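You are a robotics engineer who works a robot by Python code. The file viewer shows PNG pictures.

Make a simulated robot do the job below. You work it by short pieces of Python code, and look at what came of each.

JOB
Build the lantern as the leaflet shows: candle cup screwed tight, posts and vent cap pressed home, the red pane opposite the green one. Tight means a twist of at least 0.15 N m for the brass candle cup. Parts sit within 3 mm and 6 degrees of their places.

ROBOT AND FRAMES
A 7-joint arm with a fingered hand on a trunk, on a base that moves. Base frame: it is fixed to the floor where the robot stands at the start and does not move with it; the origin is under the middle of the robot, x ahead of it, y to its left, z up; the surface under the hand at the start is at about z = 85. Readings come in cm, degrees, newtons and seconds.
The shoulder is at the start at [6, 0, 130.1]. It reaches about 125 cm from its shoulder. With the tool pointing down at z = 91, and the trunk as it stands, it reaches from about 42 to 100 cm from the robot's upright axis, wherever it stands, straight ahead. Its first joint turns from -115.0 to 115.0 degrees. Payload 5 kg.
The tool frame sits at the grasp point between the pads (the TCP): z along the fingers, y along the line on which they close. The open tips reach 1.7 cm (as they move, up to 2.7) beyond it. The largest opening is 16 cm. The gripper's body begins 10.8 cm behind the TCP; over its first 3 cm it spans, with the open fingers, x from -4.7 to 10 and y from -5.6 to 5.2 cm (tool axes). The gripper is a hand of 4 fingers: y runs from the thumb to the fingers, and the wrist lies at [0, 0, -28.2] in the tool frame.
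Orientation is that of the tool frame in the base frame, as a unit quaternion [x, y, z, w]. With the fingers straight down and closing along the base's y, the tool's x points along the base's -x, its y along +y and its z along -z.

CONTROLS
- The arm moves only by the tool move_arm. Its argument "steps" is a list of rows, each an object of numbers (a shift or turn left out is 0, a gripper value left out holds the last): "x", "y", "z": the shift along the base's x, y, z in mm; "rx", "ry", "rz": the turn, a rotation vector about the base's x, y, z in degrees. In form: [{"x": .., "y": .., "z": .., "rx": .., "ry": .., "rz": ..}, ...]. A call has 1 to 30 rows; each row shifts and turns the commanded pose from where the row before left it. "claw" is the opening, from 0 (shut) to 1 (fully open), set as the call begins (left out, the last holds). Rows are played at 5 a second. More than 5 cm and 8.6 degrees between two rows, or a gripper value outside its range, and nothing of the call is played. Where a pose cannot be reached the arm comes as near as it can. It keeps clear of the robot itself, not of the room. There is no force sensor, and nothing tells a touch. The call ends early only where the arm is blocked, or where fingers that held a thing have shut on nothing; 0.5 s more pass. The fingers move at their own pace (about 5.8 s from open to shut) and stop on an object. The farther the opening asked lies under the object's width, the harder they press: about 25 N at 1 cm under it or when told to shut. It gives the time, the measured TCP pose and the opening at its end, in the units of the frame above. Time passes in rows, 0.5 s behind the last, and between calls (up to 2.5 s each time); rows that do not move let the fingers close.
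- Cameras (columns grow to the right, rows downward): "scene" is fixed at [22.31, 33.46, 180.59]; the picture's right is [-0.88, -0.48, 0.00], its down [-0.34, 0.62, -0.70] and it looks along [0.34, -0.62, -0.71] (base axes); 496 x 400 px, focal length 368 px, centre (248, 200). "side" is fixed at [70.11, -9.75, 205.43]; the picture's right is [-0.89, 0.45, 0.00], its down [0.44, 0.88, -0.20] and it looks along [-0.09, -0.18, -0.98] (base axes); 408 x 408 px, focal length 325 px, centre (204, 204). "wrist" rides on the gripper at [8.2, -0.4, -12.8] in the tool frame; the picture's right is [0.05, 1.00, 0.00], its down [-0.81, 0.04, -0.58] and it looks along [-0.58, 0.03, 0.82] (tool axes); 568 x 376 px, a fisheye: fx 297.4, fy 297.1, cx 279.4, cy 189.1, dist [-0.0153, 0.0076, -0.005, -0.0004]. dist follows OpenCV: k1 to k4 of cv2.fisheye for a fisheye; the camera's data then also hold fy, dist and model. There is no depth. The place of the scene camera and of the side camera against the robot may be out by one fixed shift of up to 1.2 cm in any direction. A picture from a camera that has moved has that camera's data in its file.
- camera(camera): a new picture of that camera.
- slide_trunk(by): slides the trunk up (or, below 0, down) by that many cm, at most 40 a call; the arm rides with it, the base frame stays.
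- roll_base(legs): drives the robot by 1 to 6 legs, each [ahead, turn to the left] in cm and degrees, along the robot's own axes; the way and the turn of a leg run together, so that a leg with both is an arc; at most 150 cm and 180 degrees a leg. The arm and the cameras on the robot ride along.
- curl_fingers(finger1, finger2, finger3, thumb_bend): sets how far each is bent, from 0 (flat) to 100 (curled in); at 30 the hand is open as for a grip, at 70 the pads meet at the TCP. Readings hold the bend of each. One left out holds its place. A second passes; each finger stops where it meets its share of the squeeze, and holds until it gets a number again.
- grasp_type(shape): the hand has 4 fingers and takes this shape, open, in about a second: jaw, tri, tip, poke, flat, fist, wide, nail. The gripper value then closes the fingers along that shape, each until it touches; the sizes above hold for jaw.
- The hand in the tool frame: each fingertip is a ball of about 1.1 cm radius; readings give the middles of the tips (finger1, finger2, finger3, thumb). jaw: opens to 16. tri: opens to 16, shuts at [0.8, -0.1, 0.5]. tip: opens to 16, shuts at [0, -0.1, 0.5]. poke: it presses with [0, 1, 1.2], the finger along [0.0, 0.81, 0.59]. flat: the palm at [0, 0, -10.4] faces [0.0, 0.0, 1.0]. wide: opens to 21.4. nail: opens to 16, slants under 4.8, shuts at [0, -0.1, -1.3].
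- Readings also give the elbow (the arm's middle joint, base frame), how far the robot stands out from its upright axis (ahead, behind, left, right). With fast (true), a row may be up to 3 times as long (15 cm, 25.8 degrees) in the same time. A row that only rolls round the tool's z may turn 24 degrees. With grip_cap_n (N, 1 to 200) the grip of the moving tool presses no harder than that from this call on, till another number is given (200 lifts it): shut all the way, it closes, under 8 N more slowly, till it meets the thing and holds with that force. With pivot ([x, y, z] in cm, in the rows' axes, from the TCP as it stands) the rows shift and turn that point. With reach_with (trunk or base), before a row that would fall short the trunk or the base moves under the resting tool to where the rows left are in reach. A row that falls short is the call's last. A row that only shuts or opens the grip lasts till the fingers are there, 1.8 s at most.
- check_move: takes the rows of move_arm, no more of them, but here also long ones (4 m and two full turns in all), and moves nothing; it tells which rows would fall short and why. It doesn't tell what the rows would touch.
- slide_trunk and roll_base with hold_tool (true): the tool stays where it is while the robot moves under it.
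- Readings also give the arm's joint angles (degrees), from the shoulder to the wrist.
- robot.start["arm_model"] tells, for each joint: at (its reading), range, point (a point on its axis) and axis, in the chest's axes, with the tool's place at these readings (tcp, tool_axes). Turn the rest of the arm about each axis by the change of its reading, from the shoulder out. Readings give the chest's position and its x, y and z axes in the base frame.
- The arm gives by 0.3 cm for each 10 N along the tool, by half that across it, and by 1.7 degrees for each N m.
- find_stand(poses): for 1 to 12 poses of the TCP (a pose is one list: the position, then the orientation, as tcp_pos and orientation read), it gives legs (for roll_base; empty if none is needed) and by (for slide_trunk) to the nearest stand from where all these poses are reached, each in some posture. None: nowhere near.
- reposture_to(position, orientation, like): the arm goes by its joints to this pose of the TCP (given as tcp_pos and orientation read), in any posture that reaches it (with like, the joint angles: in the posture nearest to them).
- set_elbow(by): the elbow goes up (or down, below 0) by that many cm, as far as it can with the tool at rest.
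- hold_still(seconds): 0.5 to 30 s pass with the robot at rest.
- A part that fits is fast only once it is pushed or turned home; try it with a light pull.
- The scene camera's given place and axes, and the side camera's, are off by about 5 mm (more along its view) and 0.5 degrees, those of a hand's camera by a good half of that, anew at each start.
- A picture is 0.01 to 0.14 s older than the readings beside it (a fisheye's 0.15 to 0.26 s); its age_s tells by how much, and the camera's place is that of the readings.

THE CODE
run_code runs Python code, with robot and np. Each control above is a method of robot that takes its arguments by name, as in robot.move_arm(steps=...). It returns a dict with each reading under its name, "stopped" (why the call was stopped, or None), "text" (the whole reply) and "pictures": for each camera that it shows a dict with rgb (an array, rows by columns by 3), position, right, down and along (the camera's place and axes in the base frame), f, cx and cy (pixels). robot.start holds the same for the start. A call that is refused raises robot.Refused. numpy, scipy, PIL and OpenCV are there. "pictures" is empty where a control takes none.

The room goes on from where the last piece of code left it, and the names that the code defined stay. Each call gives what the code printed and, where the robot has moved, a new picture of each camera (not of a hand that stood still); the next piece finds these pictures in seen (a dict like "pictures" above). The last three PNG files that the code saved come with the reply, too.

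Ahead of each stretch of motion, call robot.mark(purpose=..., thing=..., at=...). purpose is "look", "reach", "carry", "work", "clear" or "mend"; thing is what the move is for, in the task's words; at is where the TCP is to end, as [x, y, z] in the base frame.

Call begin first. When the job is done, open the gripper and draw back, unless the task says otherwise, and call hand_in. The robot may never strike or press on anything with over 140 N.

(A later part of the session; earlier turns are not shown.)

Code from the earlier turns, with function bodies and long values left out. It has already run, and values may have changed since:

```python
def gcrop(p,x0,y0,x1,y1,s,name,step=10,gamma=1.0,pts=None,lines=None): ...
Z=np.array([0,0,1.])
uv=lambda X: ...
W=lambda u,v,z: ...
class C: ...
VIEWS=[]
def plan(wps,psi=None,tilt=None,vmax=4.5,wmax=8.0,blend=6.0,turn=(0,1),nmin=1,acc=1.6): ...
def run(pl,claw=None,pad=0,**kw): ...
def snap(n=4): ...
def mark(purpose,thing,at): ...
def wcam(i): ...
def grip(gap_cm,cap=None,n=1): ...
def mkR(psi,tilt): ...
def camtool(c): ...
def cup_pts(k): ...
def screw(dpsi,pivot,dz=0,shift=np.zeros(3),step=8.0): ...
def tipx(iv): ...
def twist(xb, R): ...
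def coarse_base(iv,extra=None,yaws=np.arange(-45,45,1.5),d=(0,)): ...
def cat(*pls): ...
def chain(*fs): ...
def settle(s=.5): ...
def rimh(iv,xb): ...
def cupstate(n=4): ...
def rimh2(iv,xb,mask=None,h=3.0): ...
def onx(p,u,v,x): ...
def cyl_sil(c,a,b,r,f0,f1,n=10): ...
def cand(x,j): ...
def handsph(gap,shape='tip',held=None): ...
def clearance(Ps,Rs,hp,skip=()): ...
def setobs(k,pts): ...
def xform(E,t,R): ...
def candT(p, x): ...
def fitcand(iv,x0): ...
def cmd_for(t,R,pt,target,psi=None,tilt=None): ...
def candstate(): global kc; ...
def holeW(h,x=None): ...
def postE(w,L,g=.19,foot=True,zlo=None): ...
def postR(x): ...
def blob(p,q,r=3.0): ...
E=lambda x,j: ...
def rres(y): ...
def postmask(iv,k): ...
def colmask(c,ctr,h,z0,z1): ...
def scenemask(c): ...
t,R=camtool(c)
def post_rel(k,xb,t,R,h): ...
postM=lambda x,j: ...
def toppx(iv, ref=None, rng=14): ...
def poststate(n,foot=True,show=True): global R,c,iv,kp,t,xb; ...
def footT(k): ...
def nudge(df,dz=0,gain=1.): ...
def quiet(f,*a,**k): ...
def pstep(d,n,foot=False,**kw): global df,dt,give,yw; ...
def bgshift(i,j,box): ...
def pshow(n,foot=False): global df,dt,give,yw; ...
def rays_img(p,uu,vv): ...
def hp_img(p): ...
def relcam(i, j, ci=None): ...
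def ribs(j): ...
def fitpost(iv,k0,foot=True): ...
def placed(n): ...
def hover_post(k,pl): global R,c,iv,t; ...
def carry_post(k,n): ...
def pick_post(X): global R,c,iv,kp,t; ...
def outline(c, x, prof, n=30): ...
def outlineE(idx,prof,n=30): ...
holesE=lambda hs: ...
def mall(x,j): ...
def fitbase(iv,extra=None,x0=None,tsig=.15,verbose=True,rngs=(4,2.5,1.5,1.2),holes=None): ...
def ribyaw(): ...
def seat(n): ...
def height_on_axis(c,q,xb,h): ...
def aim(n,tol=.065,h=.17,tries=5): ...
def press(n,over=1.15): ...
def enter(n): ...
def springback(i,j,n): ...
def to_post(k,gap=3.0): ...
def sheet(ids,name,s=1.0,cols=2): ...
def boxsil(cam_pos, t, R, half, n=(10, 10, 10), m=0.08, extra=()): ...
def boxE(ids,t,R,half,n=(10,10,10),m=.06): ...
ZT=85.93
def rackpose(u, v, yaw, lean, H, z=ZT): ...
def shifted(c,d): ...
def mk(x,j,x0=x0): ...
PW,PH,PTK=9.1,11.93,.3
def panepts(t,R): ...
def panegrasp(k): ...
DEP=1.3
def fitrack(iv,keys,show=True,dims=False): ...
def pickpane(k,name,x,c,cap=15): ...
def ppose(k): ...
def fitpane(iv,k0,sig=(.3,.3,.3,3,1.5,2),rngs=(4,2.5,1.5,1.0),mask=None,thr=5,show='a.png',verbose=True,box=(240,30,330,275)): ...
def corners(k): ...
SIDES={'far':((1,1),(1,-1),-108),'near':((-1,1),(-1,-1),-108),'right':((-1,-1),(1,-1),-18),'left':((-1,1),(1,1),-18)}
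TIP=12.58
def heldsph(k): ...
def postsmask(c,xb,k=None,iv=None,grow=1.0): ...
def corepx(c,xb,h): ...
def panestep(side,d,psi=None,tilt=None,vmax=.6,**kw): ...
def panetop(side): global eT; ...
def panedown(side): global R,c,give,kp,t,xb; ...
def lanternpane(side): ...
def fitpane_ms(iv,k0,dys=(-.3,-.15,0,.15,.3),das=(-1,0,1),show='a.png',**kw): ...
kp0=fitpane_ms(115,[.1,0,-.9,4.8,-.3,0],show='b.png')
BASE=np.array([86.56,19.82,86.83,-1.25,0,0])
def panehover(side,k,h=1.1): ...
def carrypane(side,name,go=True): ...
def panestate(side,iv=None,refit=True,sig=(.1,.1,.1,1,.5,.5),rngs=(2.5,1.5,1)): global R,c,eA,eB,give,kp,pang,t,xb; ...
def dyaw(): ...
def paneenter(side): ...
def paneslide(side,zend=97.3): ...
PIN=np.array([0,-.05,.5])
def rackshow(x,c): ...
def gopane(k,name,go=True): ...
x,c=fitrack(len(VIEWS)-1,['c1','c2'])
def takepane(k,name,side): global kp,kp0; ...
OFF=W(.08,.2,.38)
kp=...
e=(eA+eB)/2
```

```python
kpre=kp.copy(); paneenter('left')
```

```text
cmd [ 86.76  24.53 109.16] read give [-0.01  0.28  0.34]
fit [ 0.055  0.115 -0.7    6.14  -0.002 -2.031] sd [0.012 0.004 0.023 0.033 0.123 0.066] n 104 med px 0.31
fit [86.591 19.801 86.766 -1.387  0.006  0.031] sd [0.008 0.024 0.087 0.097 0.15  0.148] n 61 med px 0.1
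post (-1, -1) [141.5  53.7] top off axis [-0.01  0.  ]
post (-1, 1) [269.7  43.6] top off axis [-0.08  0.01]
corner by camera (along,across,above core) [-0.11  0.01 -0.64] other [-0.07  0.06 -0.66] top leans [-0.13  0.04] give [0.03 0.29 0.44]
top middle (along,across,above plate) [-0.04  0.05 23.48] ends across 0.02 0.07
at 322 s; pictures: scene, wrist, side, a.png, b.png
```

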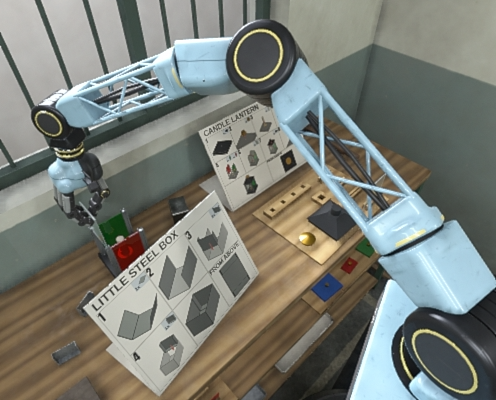

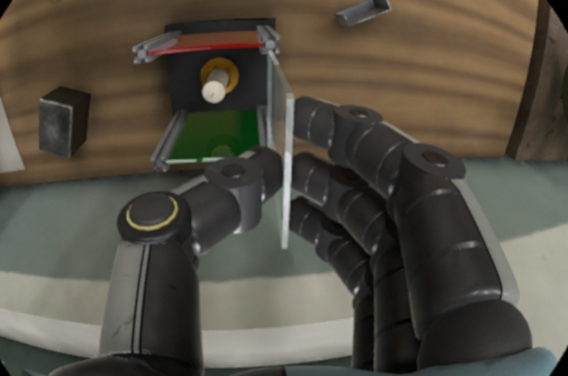

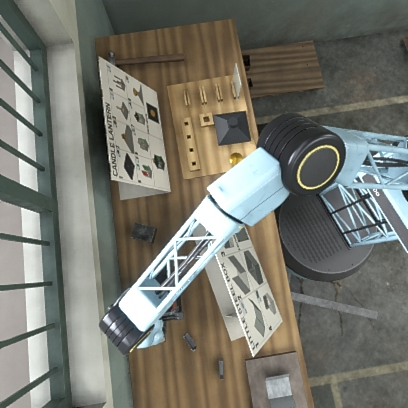

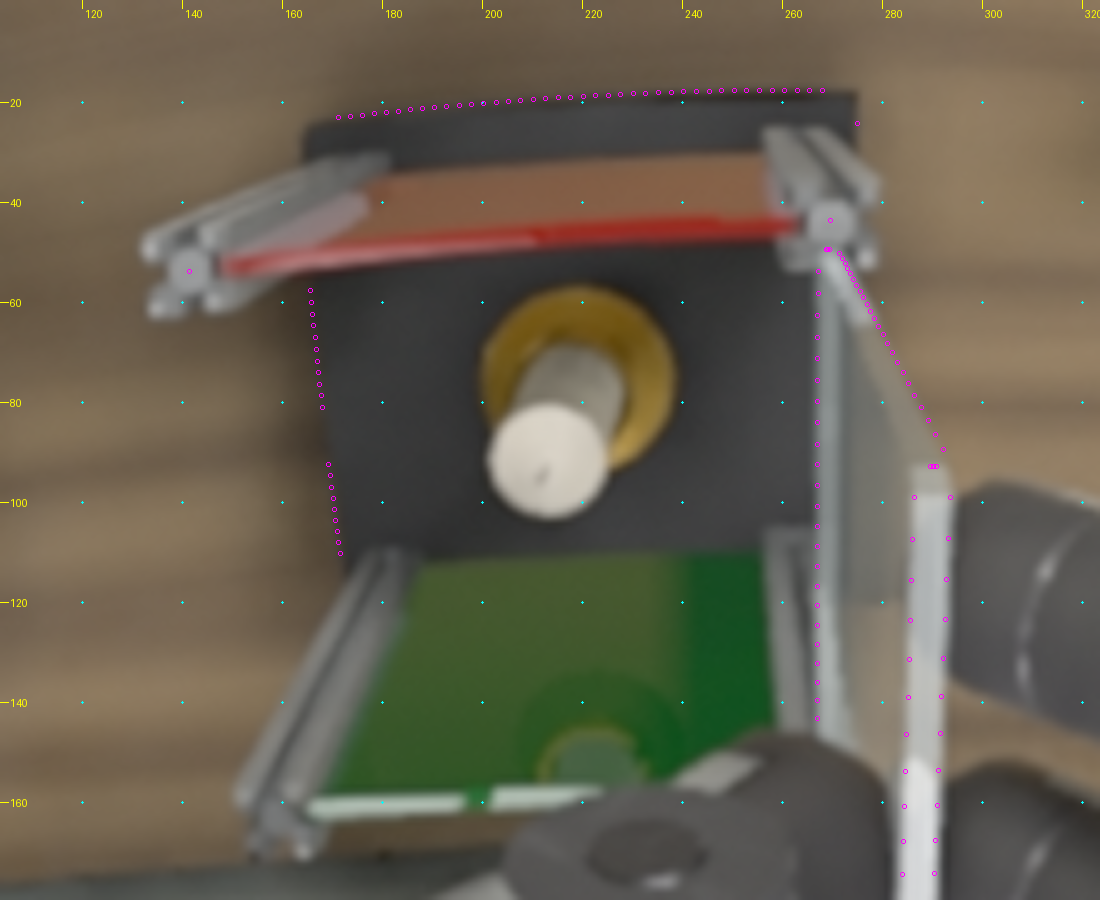

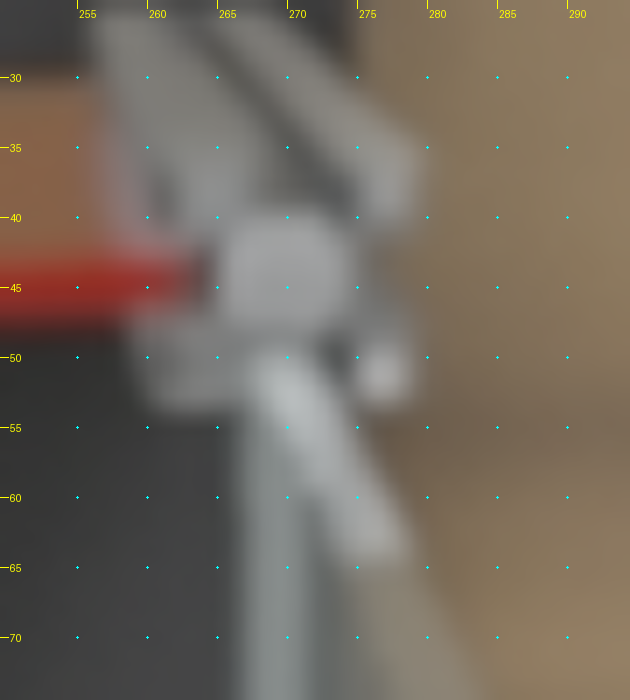

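```python
paneslide('left',97.58)
```

```text
t 324.6 stop None | tcp uv [86.67 24.88 98.15] cmd [86.71 24.49 97.58] err [-0.04  0.4   0.57] roterr(uvz) [0.3  0.07 0.27] psi -21.3 gap 0.0 q [26.3, 67.3, 43.9, 70.4, -42.4, 56.4, -49.0]
view 128 cam in tool [  8.22  -0.54 -12.85] [-0.5762  0.0282  0.8167]
fit [ 0.251  0.073 -1.364  5.779 -0.001 -1.761] sd [0.04  0.008 0.129 0.064 0.15  0.062] n 65 med px 0.17
fit [86.553 19.901 86.76  -1.217  0.001 -0.005] sd [0.006 0.015 0.039 0.073 0.15  0.147] n 58 med px 0.1
give [-0.04  0.23  0.65]
top middle (along,across,above plate) [ 0.25 -0.16 12.76] ends across -0.17 -0.15
at 325 s; pictures: scene, wrist, side, b.png, a.png
```

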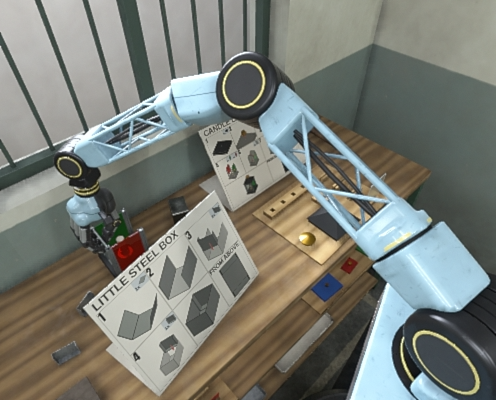

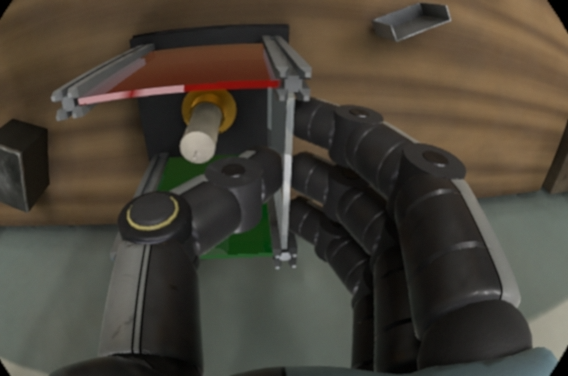

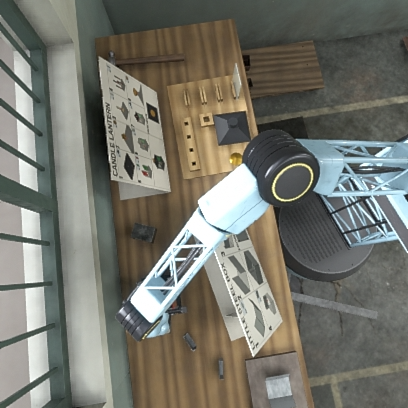

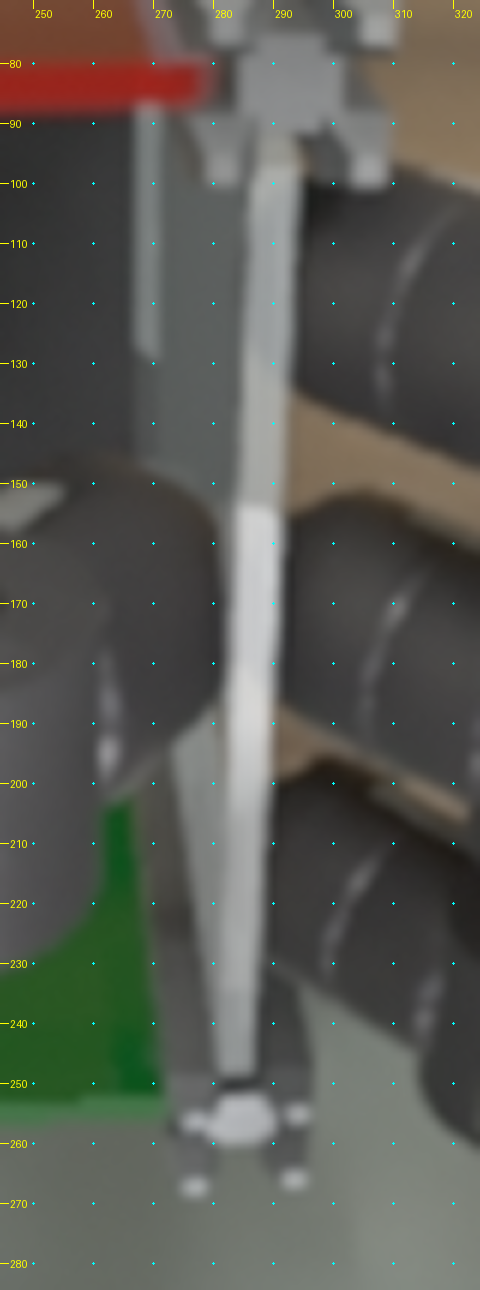

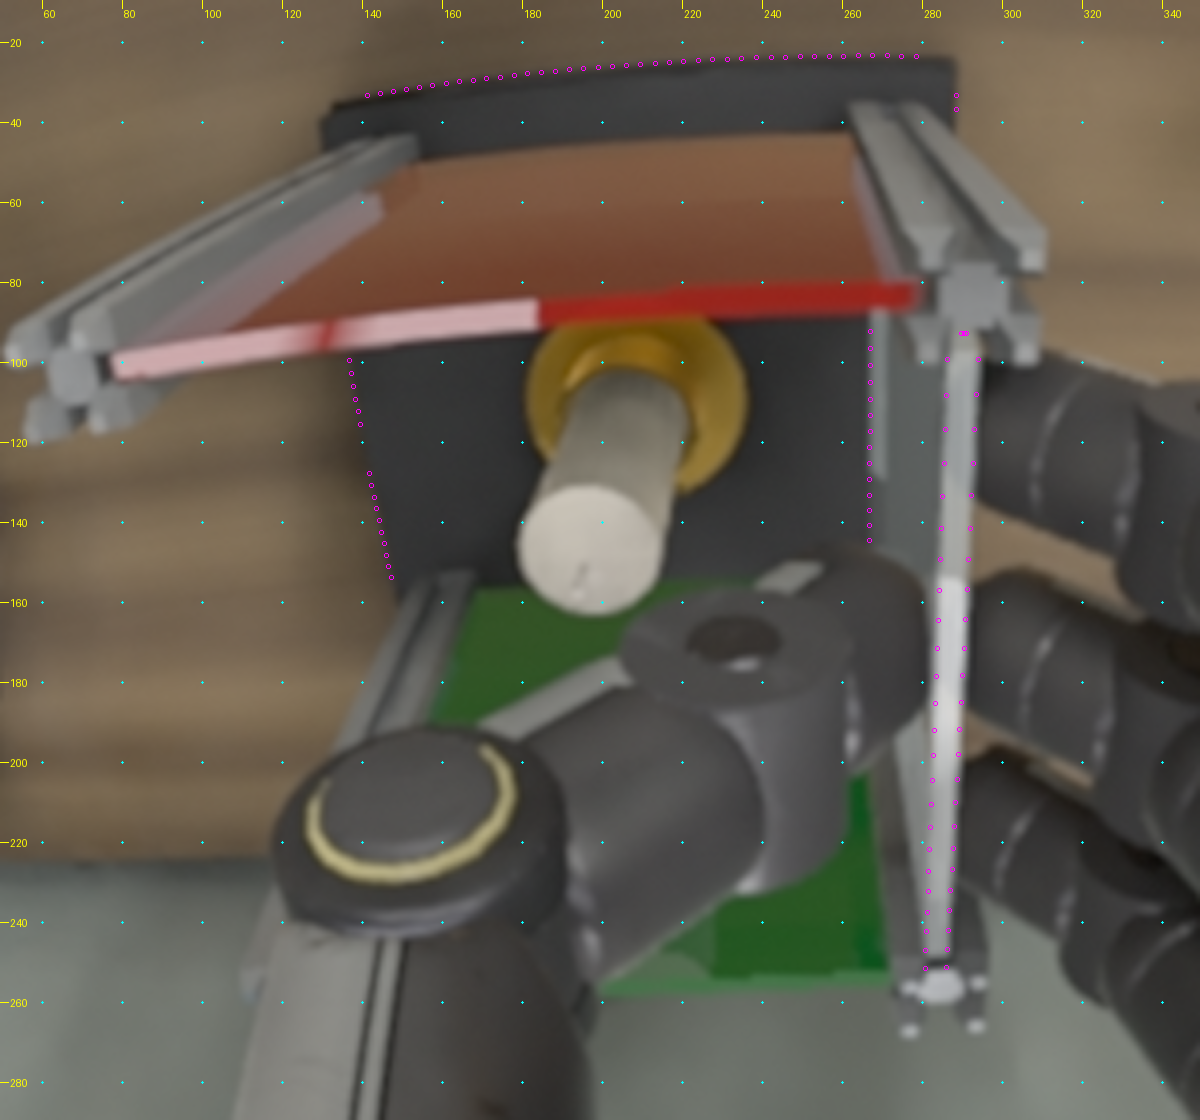

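```python
mark('clear','clear pane',C.p+Z*6); quiet(grip,2.4); snap(4); gcrop(wcam(len(VIEWS)-1),235,70,325,285,5,'b.png',step=10,gamma=.7)
lanternpane('left'); gopane('c2','clear pane')
x,c=fitrack(len(VIEWS)-1,['c2']); rackshow(x,c)
```

```text
view 129 cam in tool [  8.21  -0.48 -12.74] [-0.5741  0.0295  0.8182]
via (77, -6, 106) rows 25 {'steel leaflet': 4.8, 'lantern leaflet': 11.1, 'window': 12.0, 'box': 12.0}
{'steel leaflet': 5.0, 'c2': 2.2, 'cupb': 1.4, 'L0': 4.8, 'L1': 4.6, 'L2': 0.7, 'L3': 1.0, 'Pfar': 1.7, 'Pnear': 2.1, 'Pleft': 1.0}
every row is in reach

t 333.0 stop None | tcp uv [ 46.74 -54.17 101.43] cmd [ 46.78 -54.33 100.88] err [-0.04  0.16  0.55] roterr(uvz) [ 0.16 -0.    0.22] psi -106.4 gap 2.42 q [94.6, 45.4, 28.9, 102.4, -27.0, 35.6, -35.9]
view 130 cam in tool [  8.03  -0.44 -12.9 ] [-0.5775  0.0304  0.8158]
fit [ 47.121 -54.093   1.671  -1.809   0.042   0.317   9.1    11.93 ] sd [0.02  0.029 0.068 0.083 0.045 0.006 0.01  0.01 ] n 61 med px 0.15
at 333 s; pictures: scene, wrist, side, b.png, a.png
```

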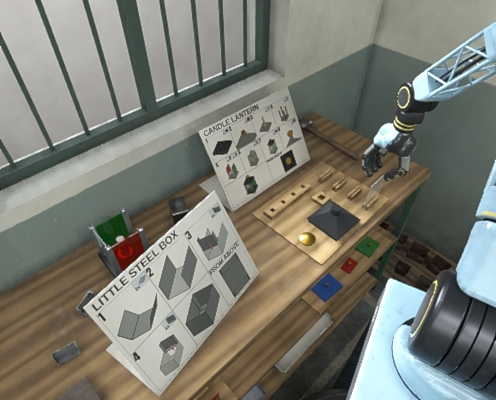

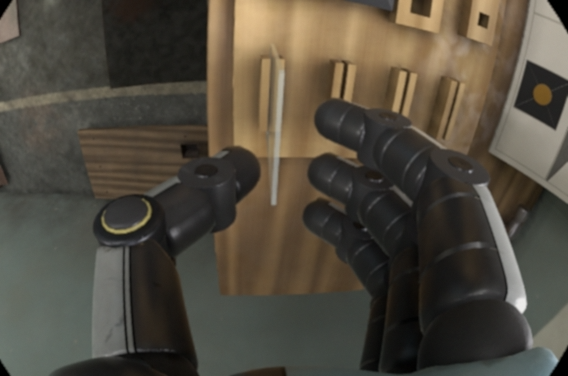

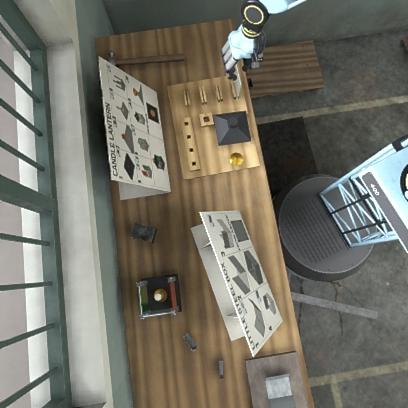

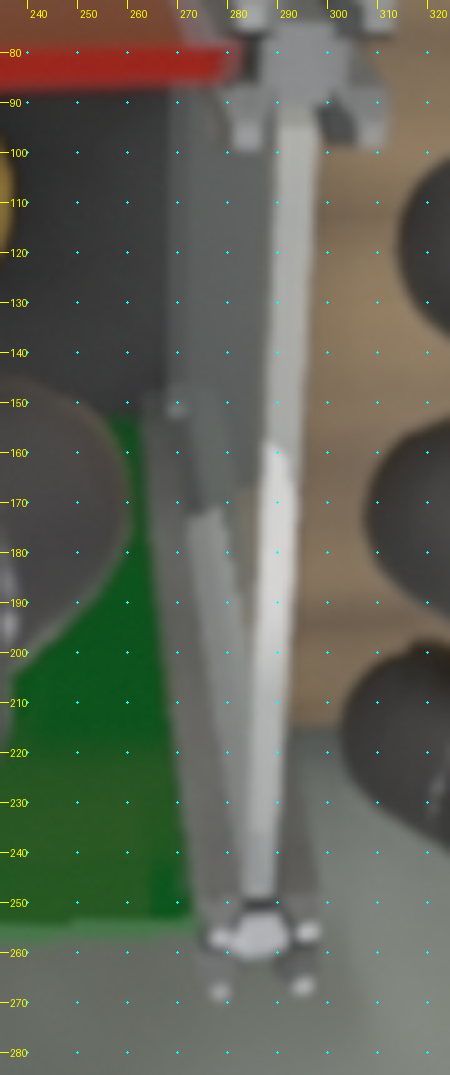

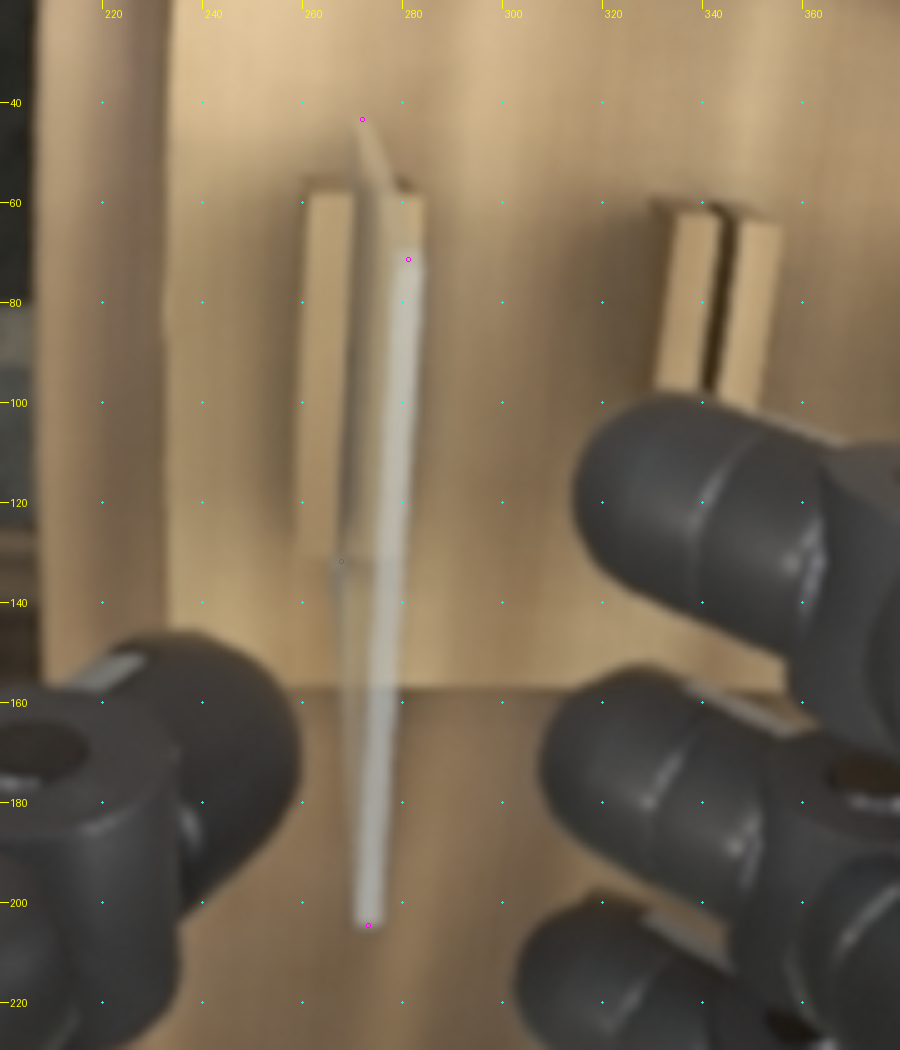

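```python
takepane('c2','clear pane','right')
```

```text
move [ 0.18  0.   -4.3 ]
t 334.9 stop None | tcp uv [ 47.11 -53.94  96.82] cmd [ 46.95 -54.33  96.58] err [0.16 0.39 0.24] roterr(uvz) [ 0.16 -0.    0.22] psi -106.4 gap 2.42 q [93.1, 49.3, 27.0, 101.9, -29.6, 32.2, -33.9]
t 336.6 stop None | tcp uv [ 47.11 -53.93  96.82] cmd [ 46.95 -54.33  96.58] err [0.16 0.4  0.24] roterr(uvz) [0.32 0.02 0.13] psi -106.4 gap 0.0 q [93.1, 49.3, 27.0, 101.9, -29.6, 32.3, -33.8]
bend [71.0, 70.0, 70.0, 70.0] tips [[3.04, 0.86, 0.6], [-0.01, 0.99, 0.63], [-2.96, 1.03, 0.62], [-0.03, -1.22, 0.34]]
view 131 cam in tool [  7.87  -0.43 -12.95] [-0.5775  0.0295  0.8158]
score 75
fit [ 0.075  0.066 -1.021  5.125 -1.135 -0.718] sd [0.012 0.003 0.023 0.043 0.136 0.07 ] n 95 med px 0.29
t 337.9 stop None | tcp uv [ 46.96 -54.07 100.78] cmd [ 46.95 -54.33 100.58] err [0.   0.26 0.2 ] roterr(uvz) [ 0.16 -0.    0.22] psi -106.4 gap 0.0 q [94.4, 46.0, 28.8, 102.3, -27.7, 35.2, -35.2]
view 132 cam in tool [  8.06  -0.47 -12.96] [-0.5757  0.0288  0.8171]
score 76
fit [ 0.061  0.082 -1.006  6.1   -1.547 -1.744] sd [0.01  0.003 0.019 0.045 0.071 0.059] n 92 med px 0.28
at 338 s; pictures: scene, wrist, side, b.png, a.png
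```

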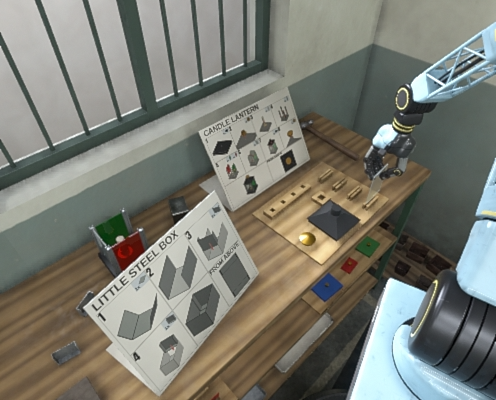

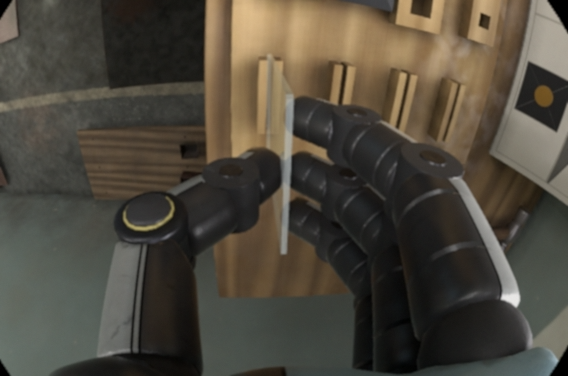

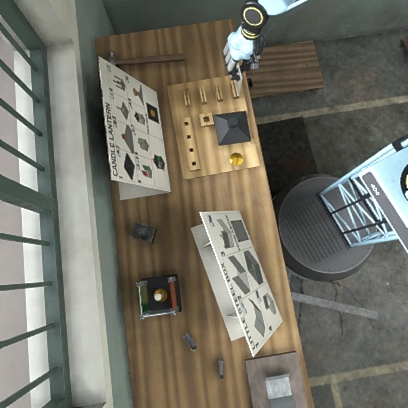

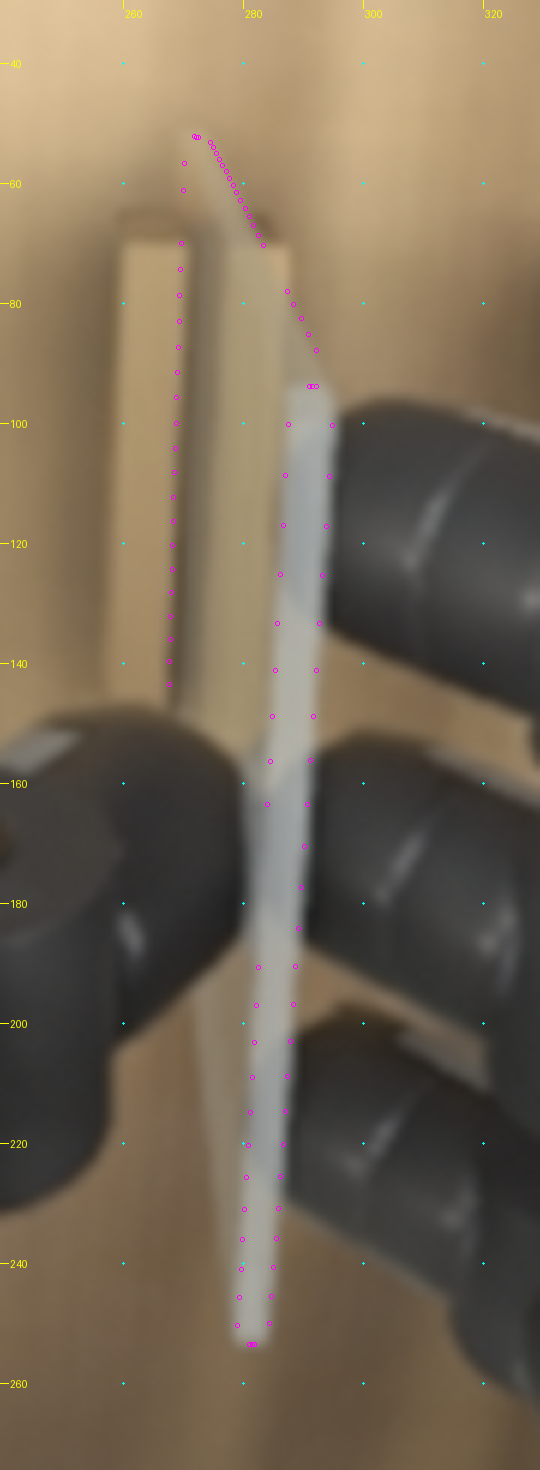

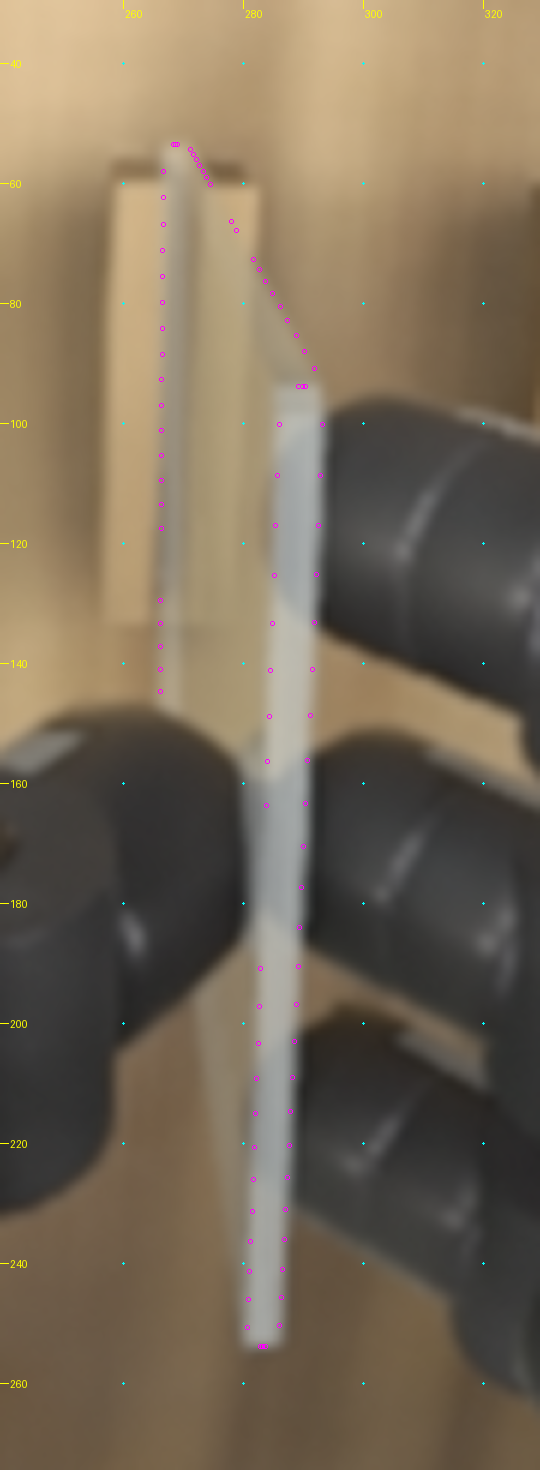

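```python
def panehover(side,k,h=1.1):
    a,b,ps=SIDES[side]; M=(holeW(a,BASE)+holeW(b,BASE))/2+Z*(TIP+h); psi=ps+BASE[3]+k[5]; tl=(-k[3],-.88*k[4],0)
    return M-mkR(psi,tl).apply(corners(k)[:2].mean(0))-OFF,psi,tl
kp[3]=5.8; kp[4]=-1.42; kp[5]=-2.1; OFF=W(0,.2,.4)
if carrypane('right','clear pane'): kp=fitpane_ms(len(VIEWS)-1,kp,dys=(0,),show=None); panestate('right')
```

```text
[ 86.43  14.64 111.03] -21.35 (np.float64(-5.8), np.float64(1.2496), 0)
via (7, 79, -6, 115) rows 23 {'steel leaflet': 5.0, 'lantern leaflet': 8.9, 'wall': 9.4, 'window': 12.0, 'box': 12.0, 'endpiece': 12.0, 'chimney': 4.5, 'roof': 6.6}
{'steel leaflet': 4.9, 'chimney': 4.8, 'roof': 5.8, 'cupb': 6.1, 'L0': 1.1, 'L1': 1.1, 'Pfar': 1.8, 'Pnear': 1.7}
every row is in reach

t 343.5 stop None | tcp uv [ 86.32  14.82 111.4 ] cmd [ 86.43  14.64 111.03] err [-0.12  0.18  0.37] roterr(uvz) [ 0.29 -0.24  0.22] psi -21.3 gap 0.0 q [36.7, 58.2, 49.9, 73.8, -38.9, 65.2, -55.4]
view 133 cam in tool [  8.22  -0.37 -12.94] [-0.5773  0.0293  0.8159]
score 91
fit [ 0.109  0.059 -1.155  6.126  0.544 -3.449] sd [0.011 0.003 0.024 0.03  0.131 0.056] n 100 med px 0.19
fit [ 0.11   0.059 -1.156  6.124  0.523 -3.451] sd [0.011 0.003 0.023 0.03  0.126 0.055] n 100 med px 0.16
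fit [86.564 19.854 87.005 -1.255  0.001 -0.007] sd [0.008 0.009 0.035 0.081 0.15  0.148] n 99 med px 0.1
post (-1, -1) [267.5  47.7] top off axis [ 0.08 -0.01]
post (-1, 1) [380.8  52.8] top off axis [-0.03 -0.05]
corner by camera (along,across,above core) [ 0.6  -0.17  1.62] other [0.55 0.12 1.39] top leans [-1.46 -0.09] give [-0.11  0.19  0.27]
at 344 s; pictures: scene, wrist, side, a.png, b.png
```

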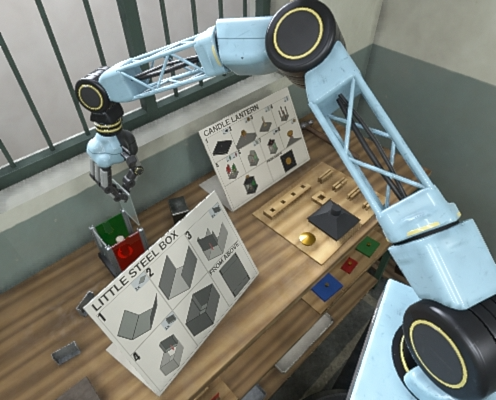

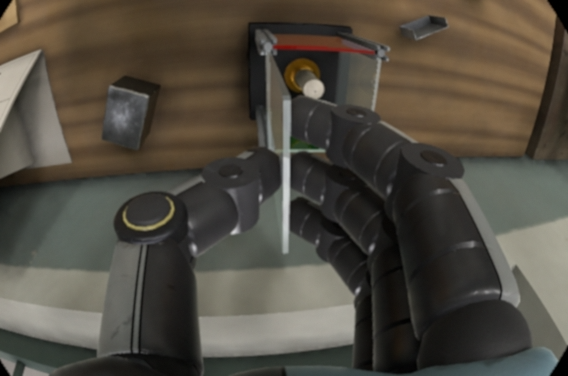

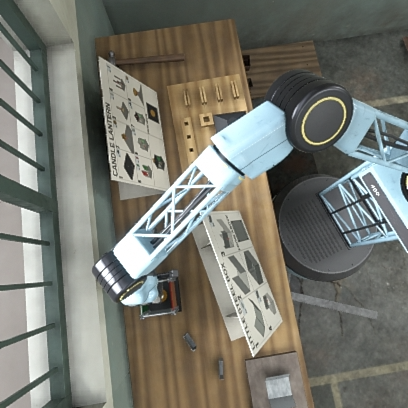

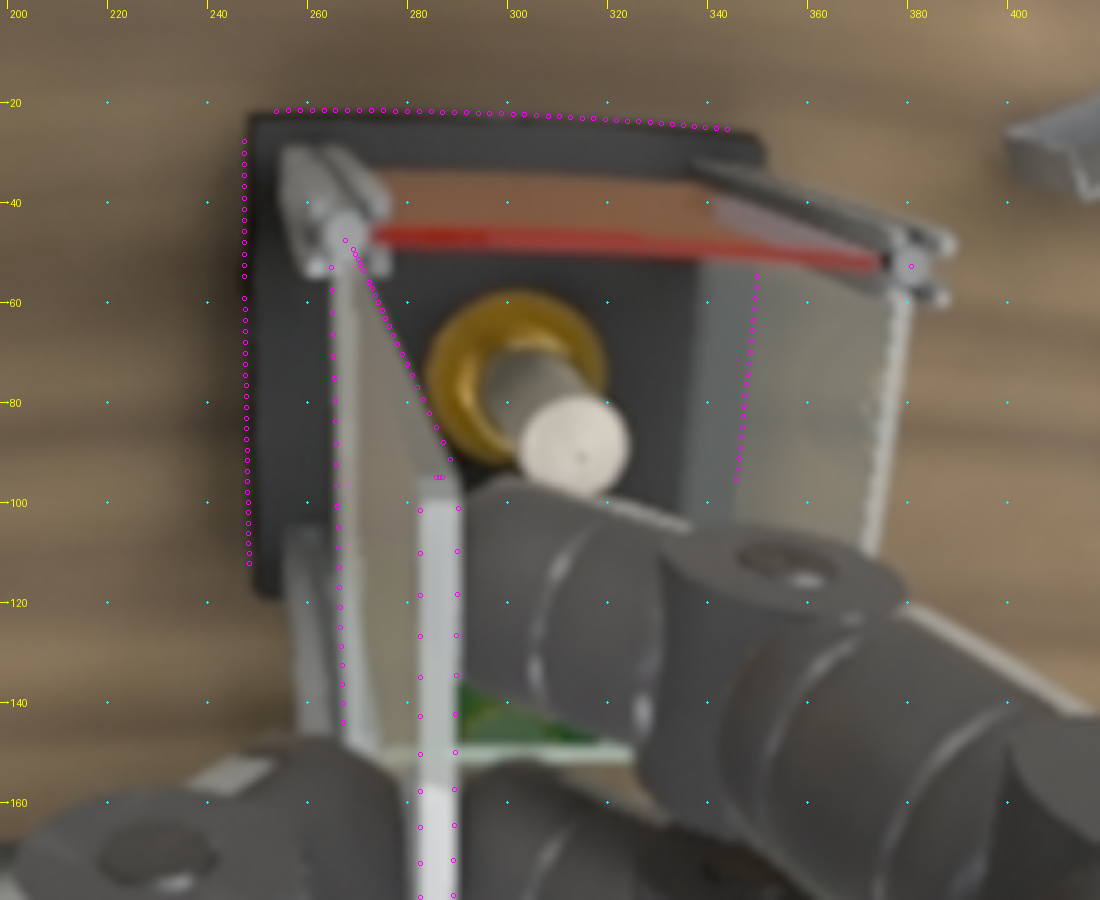

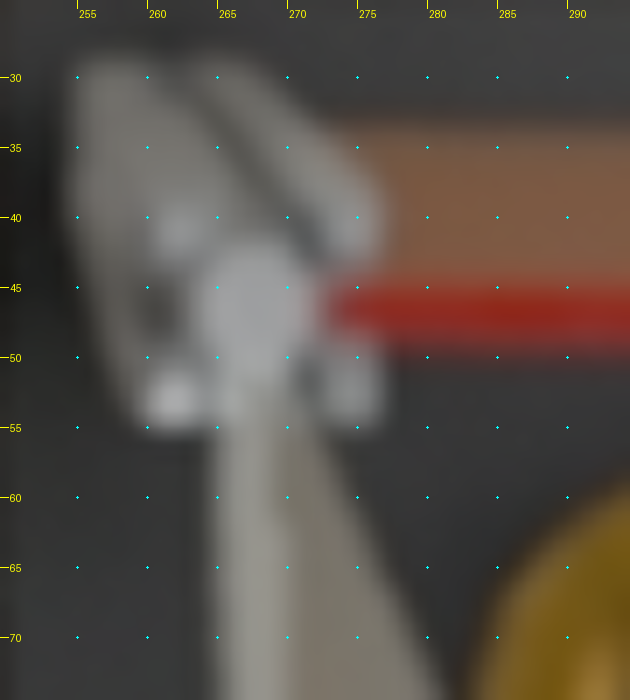

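```python
e=(eA+eB)/2; F=panestate.F; bm=corners(kp)[:2].mean(0); now=R.apply(bm)+t
psi=C.psi+dyaw(); tl=(C.tilt[0],-.1,0)
g=cmd_for(t,R,bm,now+F.T@[-.55,-e[1],.65-e[2]],psi,tl)
panestep('right',F@(g-C.p),psi=psi,tilt=tl)
```

```text
cmd [ 86.73  14.66 110.18] read give [0.04 0.09 0.43]
fit [ 0.095  0.062 -1.116  6.006  0.136 -3.36 ] sd [0.011 0.003 0.024 0.036 0.129 0.06 ] n 104 med px 0.29
fit [86.62  19.82  87.013 -1.365  0.004 -0.004] sd [0.007 0.007 0.032 0.076 0.15  0.147] n 103 med px 0.1
post (-1, -1) [267.4  40.3] top off axis [-0.03  0.01]
post (-1, 1) [386.3  43.5] top off axis [-0.06 -0.03]
corner by camera (along,across,above core) [-0.22 -0.07  0.54] other [-0.24 -0.11  0.55] top leans [0.08 0.12] give [-0.02  0.14  0.21]
at 345 s; pictures: scene, wrist, side, a.png, b.png
```

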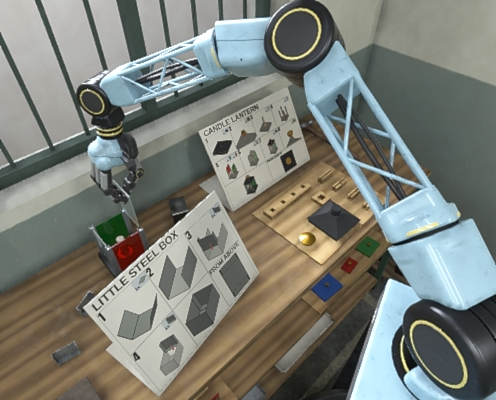

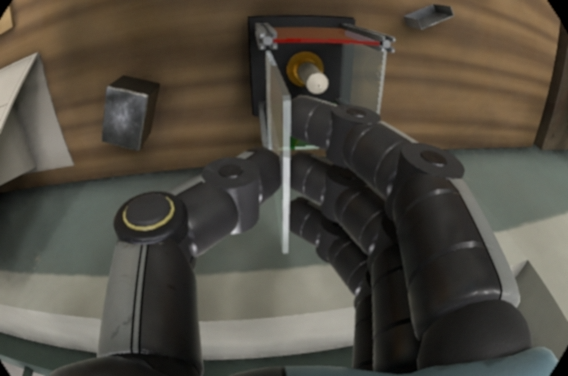

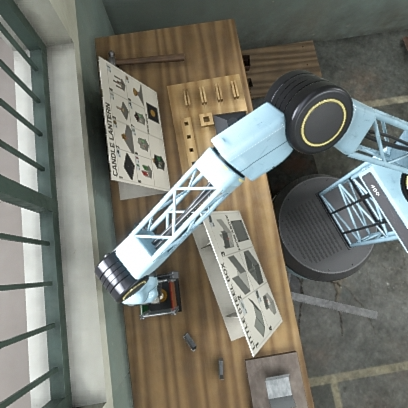

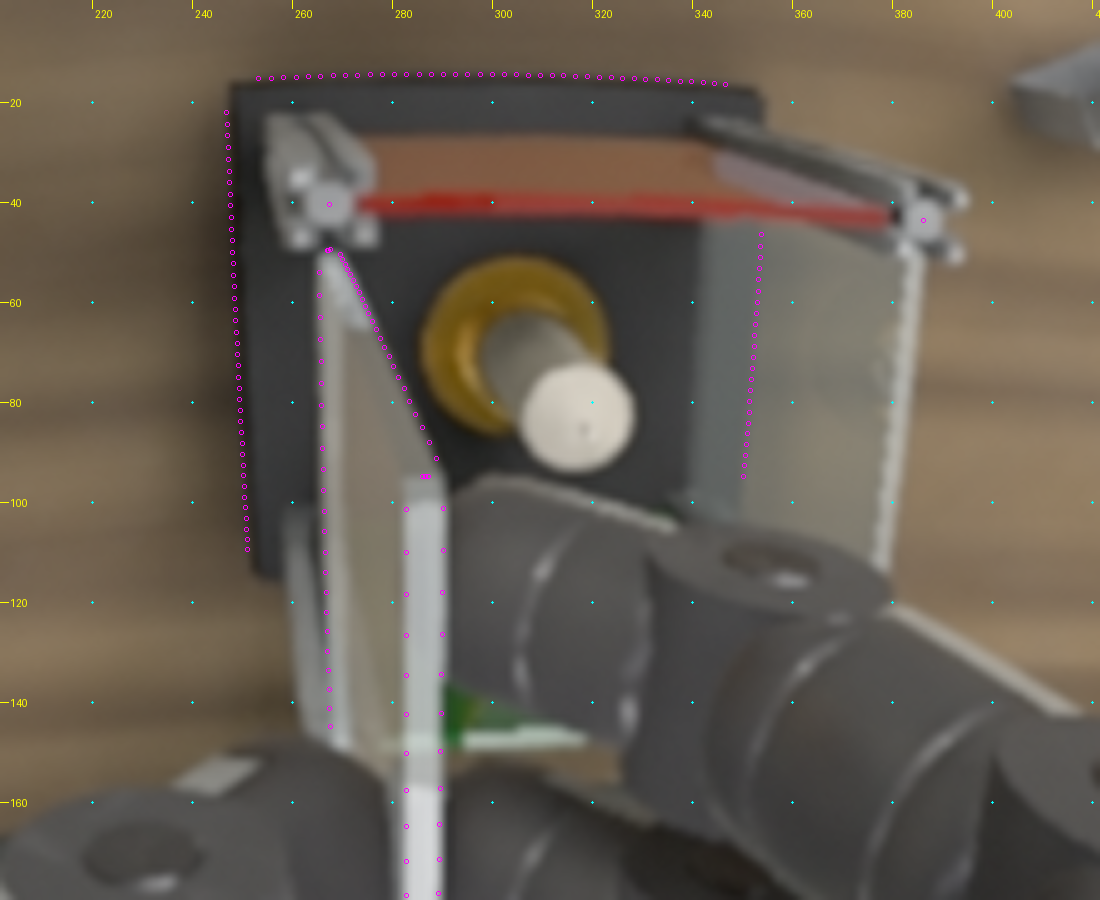

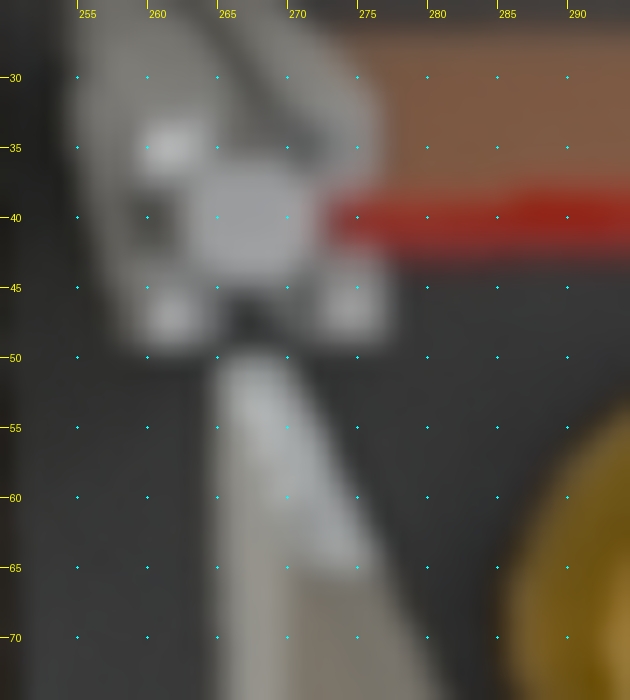

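```python
e=(eA+eB)/2; panestep('right',[.2,-e[1],-.4])
```

```text
cmd [ 86.53  14.75 109.78] read give [-0.02  0.39  0.3 ]
fit [ 0.087  0.063 -1.095  6.063  0.022 -3.307] sd [0.011 0.003 0.023 0.034 0.12  0.059] n 104 med px 0.31
fit [86.598 19.887 86.955 -1.481  0.002 -0.026] sd [0.007 0.007 0.032 0.076 0.15  0.148] n 102 med px 0.1
post (-1, -1) [266.3  43.5] top off axis [-0.02  0.01]
post (-1, 1) [386.4  46.5] top off axis [-0.06 -0.04]
corner by camera (along,across,above core) [-0.04  0.05  0.16] other [-0.06  0.01  0.2 ] top leans [0.2  0.15] give [-0.03  0.17  0.26]
at 347 s; pictures: scene, wrist, side, a.png, b.png
```

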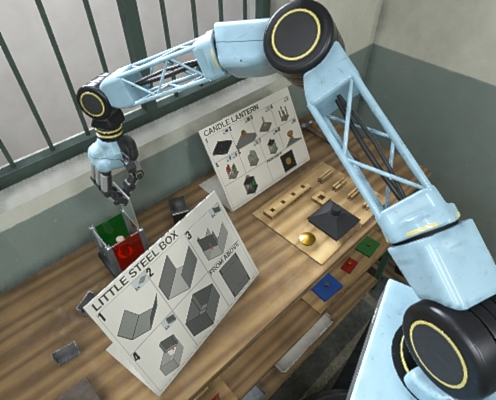

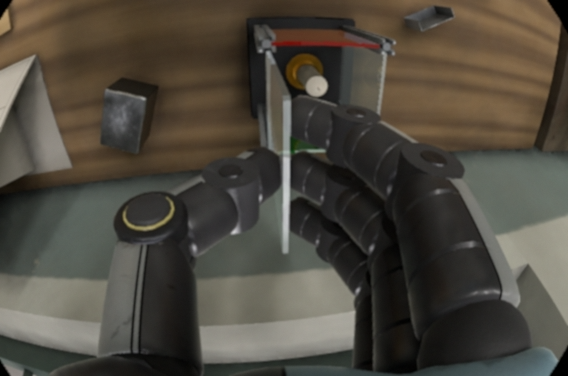

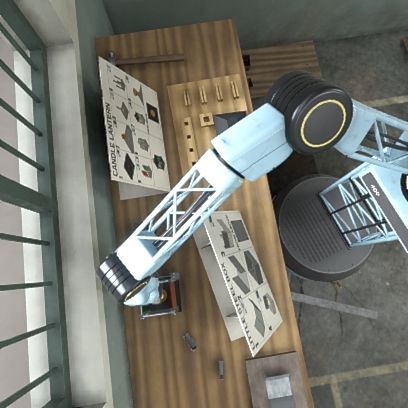

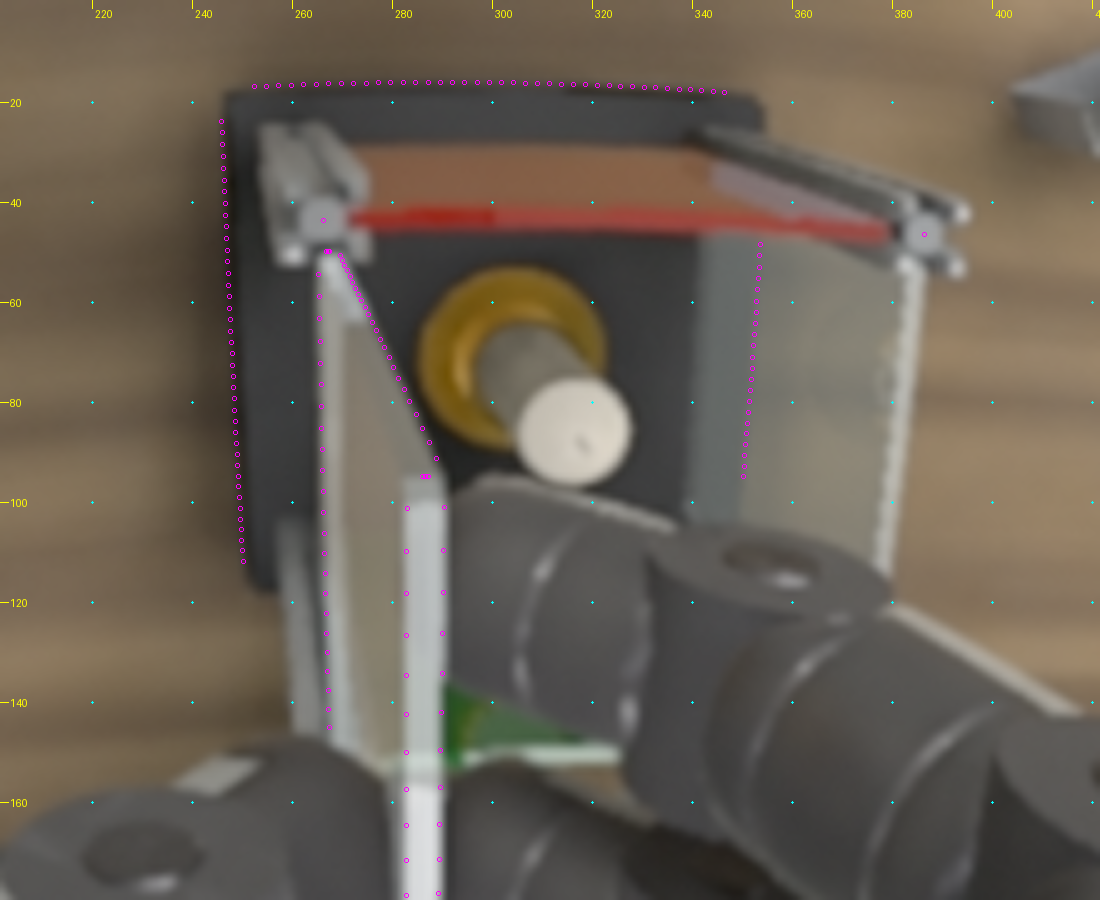

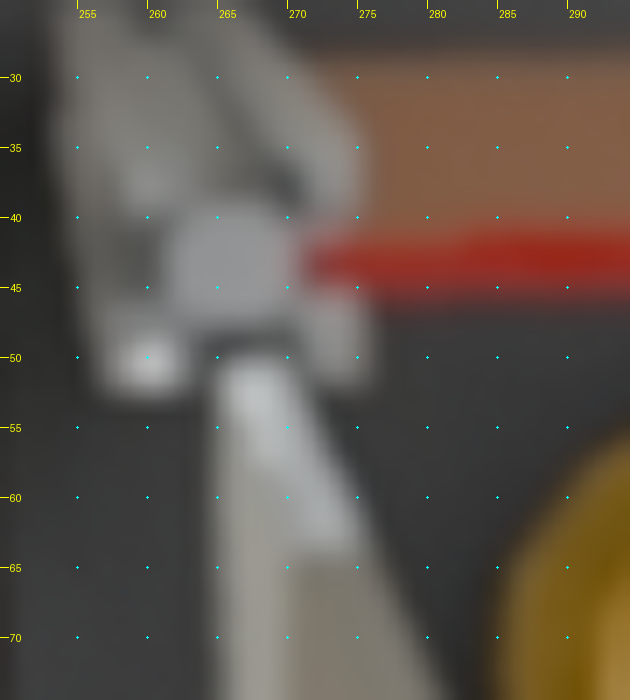

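```python
eA[2]+=.15; eB[2]+=.15; paneenter('right')
```

```text
cmd [ 86.48  14.73 108.73] read give [0.16 0.17 0.32]
fit [ 0.1    0.057 -1.135  5.823  0.115 -3.109] sd [0.01  0.003 0.019 0.033 0.069 0.056] n 104 med px 0.26
fit [86.674 19.788 86.968 -1.413 -0.004  0.003] sd [0.008 0.007 0.03  0.078 0.15  0.147] n 101 med px 0.1
post (-1, 1) [392.5  48.9] top off axis [-0.08 -0.05]
near post not found
corner by camera (along,across,above core) [ 0.05  0.05 -0.86] other [ 0.01 -0.03 -0.87] top leans [-0.02 -0.09] give [0.01 0.12 0.23]
top middle (along,across,above plate) [ 0.05 -0.02 23.27] ends across 0.03 -0.08
at 349 s; pictures: scene, wrist, side, a.png, b.png
```

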